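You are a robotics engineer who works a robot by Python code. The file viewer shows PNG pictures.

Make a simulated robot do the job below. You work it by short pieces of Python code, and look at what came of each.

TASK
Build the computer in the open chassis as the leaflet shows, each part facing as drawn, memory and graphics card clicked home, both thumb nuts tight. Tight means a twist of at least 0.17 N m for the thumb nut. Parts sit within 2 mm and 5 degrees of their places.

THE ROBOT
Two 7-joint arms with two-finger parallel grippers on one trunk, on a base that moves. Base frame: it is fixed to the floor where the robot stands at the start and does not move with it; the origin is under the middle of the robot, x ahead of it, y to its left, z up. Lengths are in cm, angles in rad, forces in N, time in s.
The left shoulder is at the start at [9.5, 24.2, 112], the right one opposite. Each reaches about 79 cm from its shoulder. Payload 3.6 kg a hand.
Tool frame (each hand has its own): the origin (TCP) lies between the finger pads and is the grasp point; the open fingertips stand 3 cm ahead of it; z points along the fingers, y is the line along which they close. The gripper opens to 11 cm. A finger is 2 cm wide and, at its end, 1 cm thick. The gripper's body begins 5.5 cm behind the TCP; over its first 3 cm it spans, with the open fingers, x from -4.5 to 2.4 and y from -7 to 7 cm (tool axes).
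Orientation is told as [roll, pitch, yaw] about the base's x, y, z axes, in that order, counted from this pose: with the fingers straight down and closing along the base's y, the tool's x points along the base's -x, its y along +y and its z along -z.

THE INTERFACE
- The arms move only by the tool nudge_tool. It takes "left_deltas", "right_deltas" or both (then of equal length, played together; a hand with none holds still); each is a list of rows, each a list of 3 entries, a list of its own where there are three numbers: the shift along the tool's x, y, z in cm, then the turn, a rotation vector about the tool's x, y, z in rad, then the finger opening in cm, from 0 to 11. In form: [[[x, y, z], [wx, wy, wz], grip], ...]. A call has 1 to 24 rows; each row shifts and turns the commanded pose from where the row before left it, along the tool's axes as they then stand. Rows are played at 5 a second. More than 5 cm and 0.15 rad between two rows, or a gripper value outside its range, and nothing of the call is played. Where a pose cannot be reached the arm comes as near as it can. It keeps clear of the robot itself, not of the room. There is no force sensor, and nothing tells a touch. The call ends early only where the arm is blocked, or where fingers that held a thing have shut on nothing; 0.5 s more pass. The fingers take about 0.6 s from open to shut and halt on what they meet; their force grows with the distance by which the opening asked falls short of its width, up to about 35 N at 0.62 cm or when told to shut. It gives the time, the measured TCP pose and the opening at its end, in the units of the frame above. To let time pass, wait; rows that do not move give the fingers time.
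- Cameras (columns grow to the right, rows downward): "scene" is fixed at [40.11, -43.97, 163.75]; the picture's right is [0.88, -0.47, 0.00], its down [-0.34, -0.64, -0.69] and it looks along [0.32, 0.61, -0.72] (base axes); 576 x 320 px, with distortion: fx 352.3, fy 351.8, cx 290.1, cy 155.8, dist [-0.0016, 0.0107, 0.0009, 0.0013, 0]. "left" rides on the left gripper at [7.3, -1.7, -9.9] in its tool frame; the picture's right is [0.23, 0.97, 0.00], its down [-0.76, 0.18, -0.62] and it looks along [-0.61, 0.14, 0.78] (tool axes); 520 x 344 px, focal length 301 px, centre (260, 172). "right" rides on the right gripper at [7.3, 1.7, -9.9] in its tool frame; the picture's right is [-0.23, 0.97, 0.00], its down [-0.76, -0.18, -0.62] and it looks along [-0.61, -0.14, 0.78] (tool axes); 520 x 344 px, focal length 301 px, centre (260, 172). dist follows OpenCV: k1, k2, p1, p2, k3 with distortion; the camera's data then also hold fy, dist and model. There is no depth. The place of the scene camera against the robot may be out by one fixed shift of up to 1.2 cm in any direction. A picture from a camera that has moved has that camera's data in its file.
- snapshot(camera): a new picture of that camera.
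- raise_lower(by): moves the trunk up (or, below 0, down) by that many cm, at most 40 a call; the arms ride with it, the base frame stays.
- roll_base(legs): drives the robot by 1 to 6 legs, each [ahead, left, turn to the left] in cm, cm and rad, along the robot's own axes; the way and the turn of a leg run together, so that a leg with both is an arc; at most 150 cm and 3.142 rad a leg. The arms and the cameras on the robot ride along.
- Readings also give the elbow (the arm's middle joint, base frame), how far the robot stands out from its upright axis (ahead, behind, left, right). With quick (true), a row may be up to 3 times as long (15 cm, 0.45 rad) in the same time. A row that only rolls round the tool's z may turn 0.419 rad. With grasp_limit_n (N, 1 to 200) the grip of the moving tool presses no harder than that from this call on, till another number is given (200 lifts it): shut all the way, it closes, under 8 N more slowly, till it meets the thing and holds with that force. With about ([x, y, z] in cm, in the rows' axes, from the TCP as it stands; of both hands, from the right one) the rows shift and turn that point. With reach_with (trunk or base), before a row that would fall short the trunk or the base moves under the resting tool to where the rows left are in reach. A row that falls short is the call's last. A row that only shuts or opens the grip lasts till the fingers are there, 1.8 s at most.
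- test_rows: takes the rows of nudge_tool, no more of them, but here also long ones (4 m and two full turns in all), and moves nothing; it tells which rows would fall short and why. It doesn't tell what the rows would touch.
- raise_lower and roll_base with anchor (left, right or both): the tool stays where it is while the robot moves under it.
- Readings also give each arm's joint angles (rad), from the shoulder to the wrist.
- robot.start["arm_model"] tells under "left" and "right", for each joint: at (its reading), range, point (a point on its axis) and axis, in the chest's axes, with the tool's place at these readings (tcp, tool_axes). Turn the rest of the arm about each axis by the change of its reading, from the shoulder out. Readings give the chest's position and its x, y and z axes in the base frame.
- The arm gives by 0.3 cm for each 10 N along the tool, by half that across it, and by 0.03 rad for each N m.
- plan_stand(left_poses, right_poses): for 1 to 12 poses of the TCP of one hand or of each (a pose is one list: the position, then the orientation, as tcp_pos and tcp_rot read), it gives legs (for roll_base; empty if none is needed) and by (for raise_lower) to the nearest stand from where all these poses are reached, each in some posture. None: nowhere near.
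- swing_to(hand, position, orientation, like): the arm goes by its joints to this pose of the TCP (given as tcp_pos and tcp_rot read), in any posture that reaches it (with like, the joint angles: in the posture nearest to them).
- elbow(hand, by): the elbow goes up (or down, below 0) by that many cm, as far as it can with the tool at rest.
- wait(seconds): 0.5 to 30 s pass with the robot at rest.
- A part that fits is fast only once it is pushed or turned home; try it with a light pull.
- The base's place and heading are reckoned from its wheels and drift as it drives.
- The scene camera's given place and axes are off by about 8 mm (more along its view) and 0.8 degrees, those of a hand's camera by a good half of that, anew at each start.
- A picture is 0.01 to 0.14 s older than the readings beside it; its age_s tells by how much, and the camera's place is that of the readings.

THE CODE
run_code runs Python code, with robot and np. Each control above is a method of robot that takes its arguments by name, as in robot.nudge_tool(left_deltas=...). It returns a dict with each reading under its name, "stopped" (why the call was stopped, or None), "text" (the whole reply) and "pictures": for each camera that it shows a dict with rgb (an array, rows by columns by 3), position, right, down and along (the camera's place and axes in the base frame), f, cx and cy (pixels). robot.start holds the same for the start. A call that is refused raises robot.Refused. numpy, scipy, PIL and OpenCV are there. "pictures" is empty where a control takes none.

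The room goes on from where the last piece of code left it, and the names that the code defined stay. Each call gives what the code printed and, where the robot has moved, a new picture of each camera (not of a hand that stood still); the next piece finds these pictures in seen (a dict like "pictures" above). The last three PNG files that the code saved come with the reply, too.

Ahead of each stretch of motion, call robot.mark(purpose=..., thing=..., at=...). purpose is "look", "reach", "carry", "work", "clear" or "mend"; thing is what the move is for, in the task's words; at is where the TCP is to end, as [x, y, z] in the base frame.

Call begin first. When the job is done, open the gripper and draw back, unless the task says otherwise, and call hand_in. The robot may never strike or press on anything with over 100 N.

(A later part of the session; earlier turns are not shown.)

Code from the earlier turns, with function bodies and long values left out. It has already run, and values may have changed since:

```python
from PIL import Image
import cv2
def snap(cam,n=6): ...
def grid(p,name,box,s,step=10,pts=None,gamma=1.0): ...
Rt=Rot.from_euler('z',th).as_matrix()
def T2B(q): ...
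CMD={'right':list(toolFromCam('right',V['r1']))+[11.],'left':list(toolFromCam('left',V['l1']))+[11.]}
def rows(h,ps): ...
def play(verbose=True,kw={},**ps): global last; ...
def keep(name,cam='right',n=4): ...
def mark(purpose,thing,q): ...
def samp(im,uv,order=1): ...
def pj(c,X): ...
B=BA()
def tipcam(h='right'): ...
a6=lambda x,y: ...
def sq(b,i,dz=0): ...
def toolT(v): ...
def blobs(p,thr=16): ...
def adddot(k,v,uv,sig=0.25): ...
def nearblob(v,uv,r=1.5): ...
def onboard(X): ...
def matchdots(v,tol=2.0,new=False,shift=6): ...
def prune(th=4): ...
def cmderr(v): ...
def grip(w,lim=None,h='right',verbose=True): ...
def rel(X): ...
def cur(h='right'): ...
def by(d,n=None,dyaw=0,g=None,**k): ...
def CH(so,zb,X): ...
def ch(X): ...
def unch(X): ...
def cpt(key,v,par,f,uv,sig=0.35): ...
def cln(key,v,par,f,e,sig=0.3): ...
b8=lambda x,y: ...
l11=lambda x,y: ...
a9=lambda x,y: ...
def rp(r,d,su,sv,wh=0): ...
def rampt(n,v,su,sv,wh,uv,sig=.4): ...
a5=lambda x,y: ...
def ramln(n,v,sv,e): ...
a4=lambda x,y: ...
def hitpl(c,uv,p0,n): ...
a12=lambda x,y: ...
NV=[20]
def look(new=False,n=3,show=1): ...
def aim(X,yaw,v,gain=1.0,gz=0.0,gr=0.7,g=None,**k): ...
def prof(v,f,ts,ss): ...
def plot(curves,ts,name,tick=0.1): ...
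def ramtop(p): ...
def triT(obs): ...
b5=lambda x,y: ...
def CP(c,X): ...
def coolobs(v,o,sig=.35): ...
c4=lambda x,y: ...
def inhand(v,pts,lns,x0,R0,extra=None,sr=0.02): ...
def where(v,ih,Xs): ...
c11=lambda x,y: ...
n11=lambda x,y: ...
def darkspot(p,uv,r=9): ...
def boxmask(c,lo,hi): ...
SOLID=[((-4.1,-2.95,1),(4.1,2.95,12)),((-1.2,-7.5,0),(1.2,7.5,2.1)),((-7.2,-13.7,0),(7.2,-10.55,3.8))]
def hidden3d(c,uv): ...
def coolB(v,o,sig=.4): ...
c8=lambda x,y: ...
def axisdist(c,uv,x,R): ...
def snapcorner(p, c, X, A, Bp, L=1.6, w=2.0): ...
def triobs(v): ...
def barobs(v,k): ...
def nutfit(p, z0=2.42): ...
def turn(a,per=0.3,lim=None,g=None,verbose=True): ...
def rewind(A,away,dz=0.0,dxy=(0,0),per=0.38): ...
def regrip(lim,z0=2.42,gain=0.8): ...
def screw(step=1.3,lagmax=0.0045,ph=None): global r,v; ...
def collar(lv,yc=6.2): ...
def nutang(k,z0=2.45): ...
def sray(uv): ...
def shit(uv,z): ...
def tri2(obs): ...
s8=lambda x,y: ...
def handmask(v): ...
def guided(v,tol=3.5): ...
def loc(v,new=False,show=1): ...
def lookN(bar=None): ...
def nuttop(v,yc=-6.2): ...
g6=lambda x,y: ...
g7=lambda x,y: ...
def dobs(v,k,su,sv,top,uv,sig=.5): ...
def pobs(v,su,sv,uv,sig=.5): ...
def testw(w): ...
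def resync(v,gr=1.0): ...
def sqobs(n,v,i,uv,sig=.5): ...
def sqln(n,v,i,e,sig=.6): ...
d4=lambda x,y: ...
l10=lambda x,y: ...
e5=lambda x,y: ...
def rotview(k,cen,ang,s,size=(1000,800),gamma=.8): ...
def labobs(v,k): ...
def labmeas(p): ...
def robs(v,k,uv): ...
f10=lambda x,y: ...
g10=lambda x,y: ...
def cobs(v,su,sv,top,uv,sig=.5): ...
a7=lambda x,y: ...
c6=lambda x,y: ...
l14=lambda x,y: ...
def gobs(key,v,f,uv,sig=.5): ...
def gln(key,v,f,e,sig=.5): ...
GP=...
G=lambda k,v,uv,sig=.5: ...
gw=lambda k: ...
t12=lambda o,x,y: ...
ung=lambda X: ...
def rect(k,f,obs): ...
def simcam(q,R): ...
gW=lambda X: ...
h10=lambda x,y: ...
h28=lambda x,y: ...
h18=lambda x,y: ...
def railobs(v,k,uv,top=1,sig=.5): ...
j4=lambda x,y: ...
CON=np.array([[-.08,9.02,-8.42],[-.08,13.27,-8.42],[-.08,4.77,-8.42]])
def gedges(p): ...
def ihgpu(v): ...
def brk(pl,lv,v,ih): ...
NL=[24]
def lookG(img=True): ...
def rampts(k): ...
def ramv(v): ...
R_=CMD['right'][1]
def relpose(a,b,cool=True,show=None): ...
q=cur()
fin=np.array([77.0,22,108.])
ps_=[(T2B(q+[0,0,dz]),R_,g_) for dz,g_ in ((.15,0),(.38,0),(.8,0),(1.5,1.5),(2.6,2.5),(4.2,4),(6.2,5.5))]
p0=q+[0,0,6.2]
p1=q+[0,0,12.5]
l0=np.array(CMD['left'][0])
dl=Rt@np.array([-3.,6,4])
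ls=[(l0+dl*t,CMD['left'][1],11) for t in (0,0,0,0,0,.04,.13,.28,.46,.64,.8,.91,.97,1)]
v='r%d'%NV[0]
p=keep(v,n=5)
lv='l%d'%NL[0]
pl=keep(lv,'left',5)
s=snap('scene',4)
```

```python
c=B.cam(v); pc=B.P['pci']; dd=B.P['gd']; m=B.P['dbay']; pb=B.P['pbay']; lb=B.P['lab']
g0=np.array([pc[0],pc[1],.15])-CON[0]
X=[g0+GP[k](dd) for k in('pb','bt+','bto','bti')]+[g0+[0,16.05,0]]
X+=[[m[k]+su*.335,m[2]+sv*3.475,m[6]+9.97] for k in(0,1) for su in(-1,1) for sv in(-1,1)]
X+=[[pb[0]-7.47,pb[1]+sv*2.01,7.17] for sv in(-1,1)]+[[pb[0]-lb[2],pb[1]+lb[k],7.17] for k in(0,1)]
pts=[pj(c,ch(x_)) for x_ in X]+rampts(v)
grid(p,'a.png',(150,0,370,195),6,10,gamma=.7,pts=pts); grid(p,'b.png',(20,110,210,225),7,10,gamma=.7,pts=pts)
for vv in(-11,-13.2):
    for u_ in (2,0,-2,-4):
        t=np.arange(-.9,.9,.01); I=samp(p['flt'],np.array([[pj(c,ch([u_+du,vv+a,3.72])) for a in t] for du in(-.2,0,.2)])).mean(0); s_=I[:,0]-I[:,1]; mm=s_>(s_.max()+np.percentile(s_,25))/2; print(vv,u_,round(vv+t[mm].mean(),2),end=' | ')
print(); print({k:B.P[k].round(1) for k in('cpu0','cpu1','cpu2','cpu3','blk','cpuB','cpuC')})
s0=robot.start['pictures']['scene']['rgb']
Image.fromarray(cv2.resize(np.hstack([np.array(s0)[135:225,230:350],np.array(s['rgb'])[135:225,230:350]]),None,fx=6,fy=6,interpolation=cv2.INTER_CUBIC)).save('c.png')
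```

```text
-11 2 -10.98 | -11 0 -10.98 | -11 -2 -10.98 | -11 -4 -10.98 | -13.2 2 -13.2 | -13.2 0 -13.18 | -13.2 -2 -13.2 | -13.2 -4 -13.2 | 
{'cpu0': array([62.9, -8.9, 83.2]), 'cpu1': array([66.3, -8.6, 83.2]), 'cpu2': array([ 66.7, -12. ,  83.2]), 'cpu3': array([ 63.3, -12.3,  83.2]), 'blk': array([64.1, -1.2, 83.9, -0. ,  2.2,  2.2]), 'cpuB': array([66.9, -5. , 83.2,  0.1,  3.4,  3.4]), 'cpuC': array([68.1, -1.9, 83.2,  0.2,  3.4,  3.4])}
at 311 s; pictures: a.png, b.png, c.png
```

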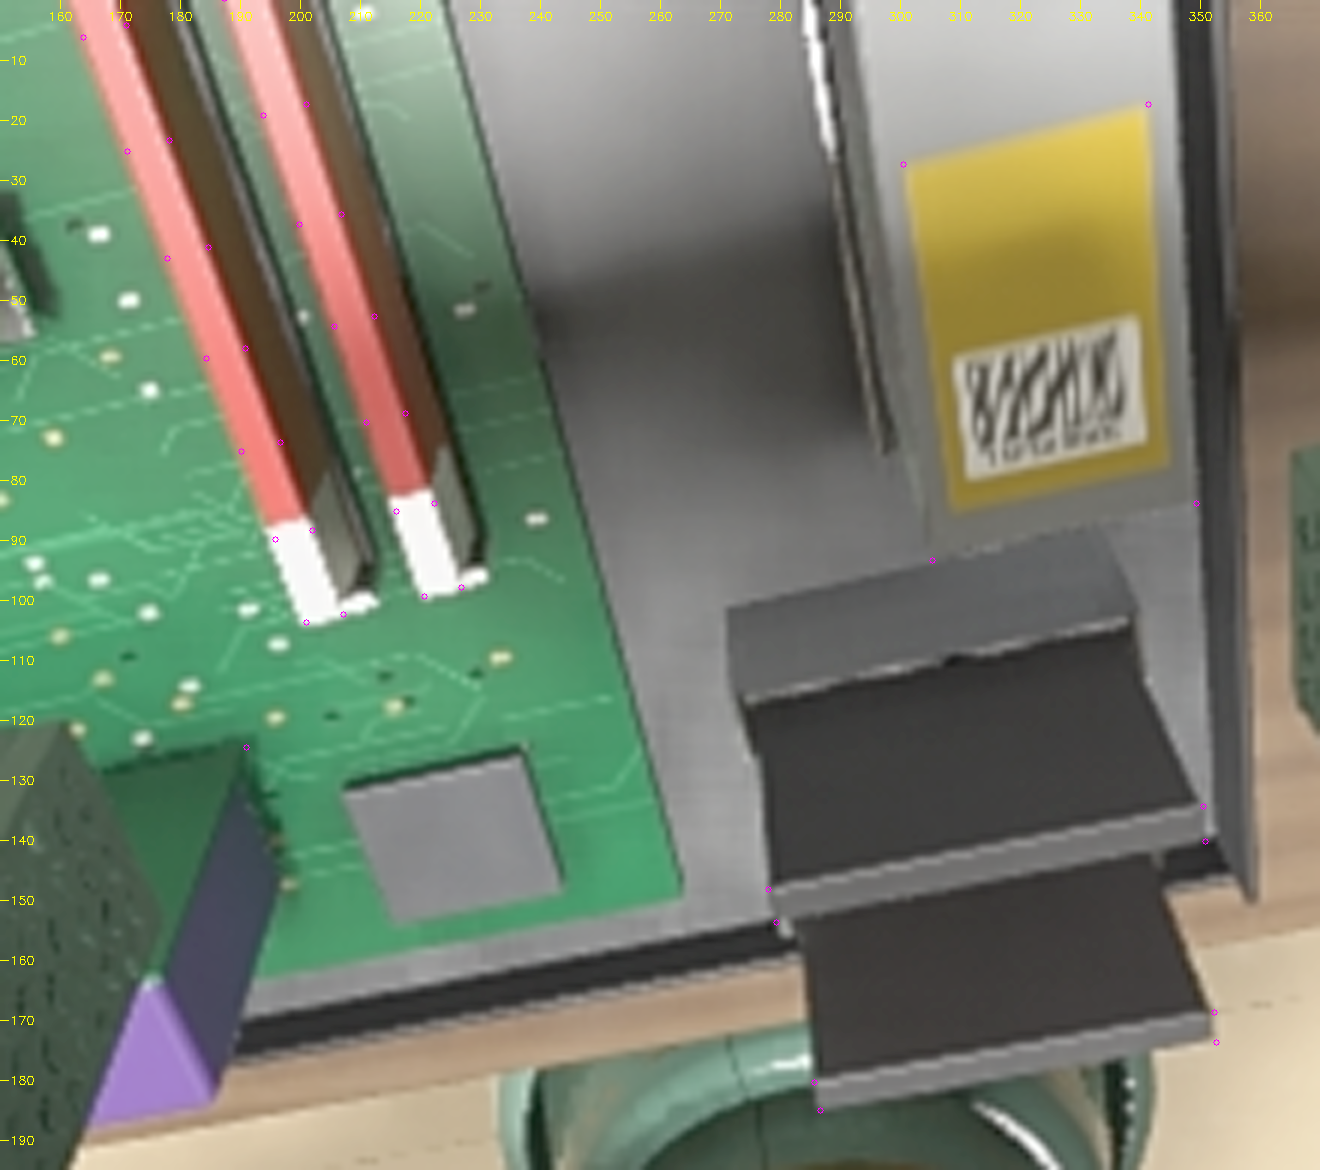

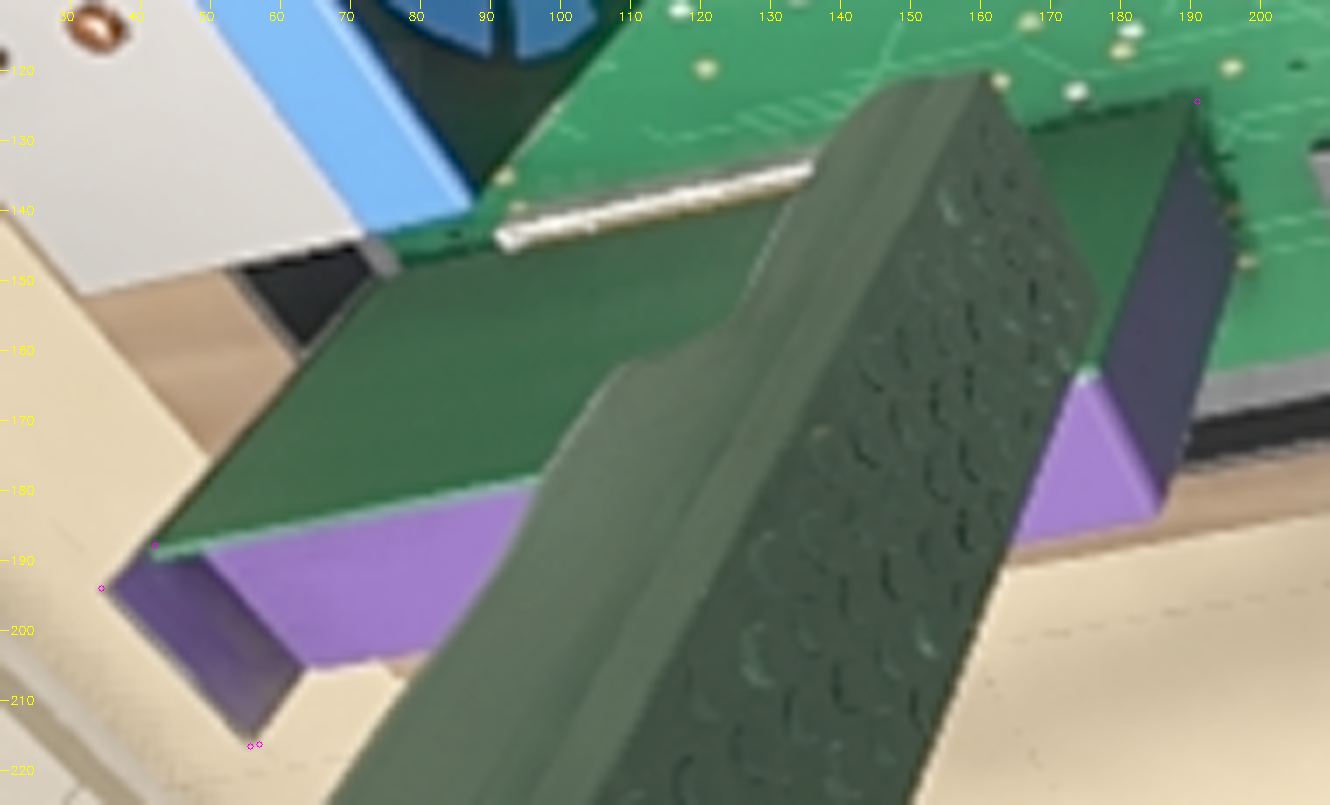

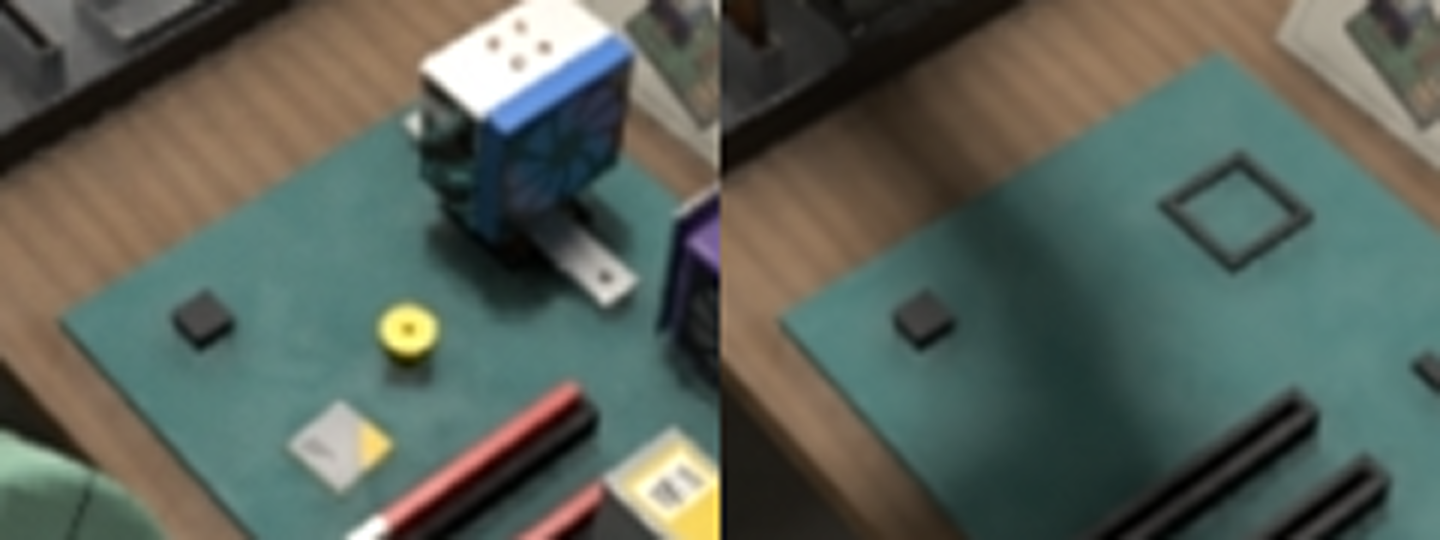

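Request:
hand_in()

```text
Handed in.
```

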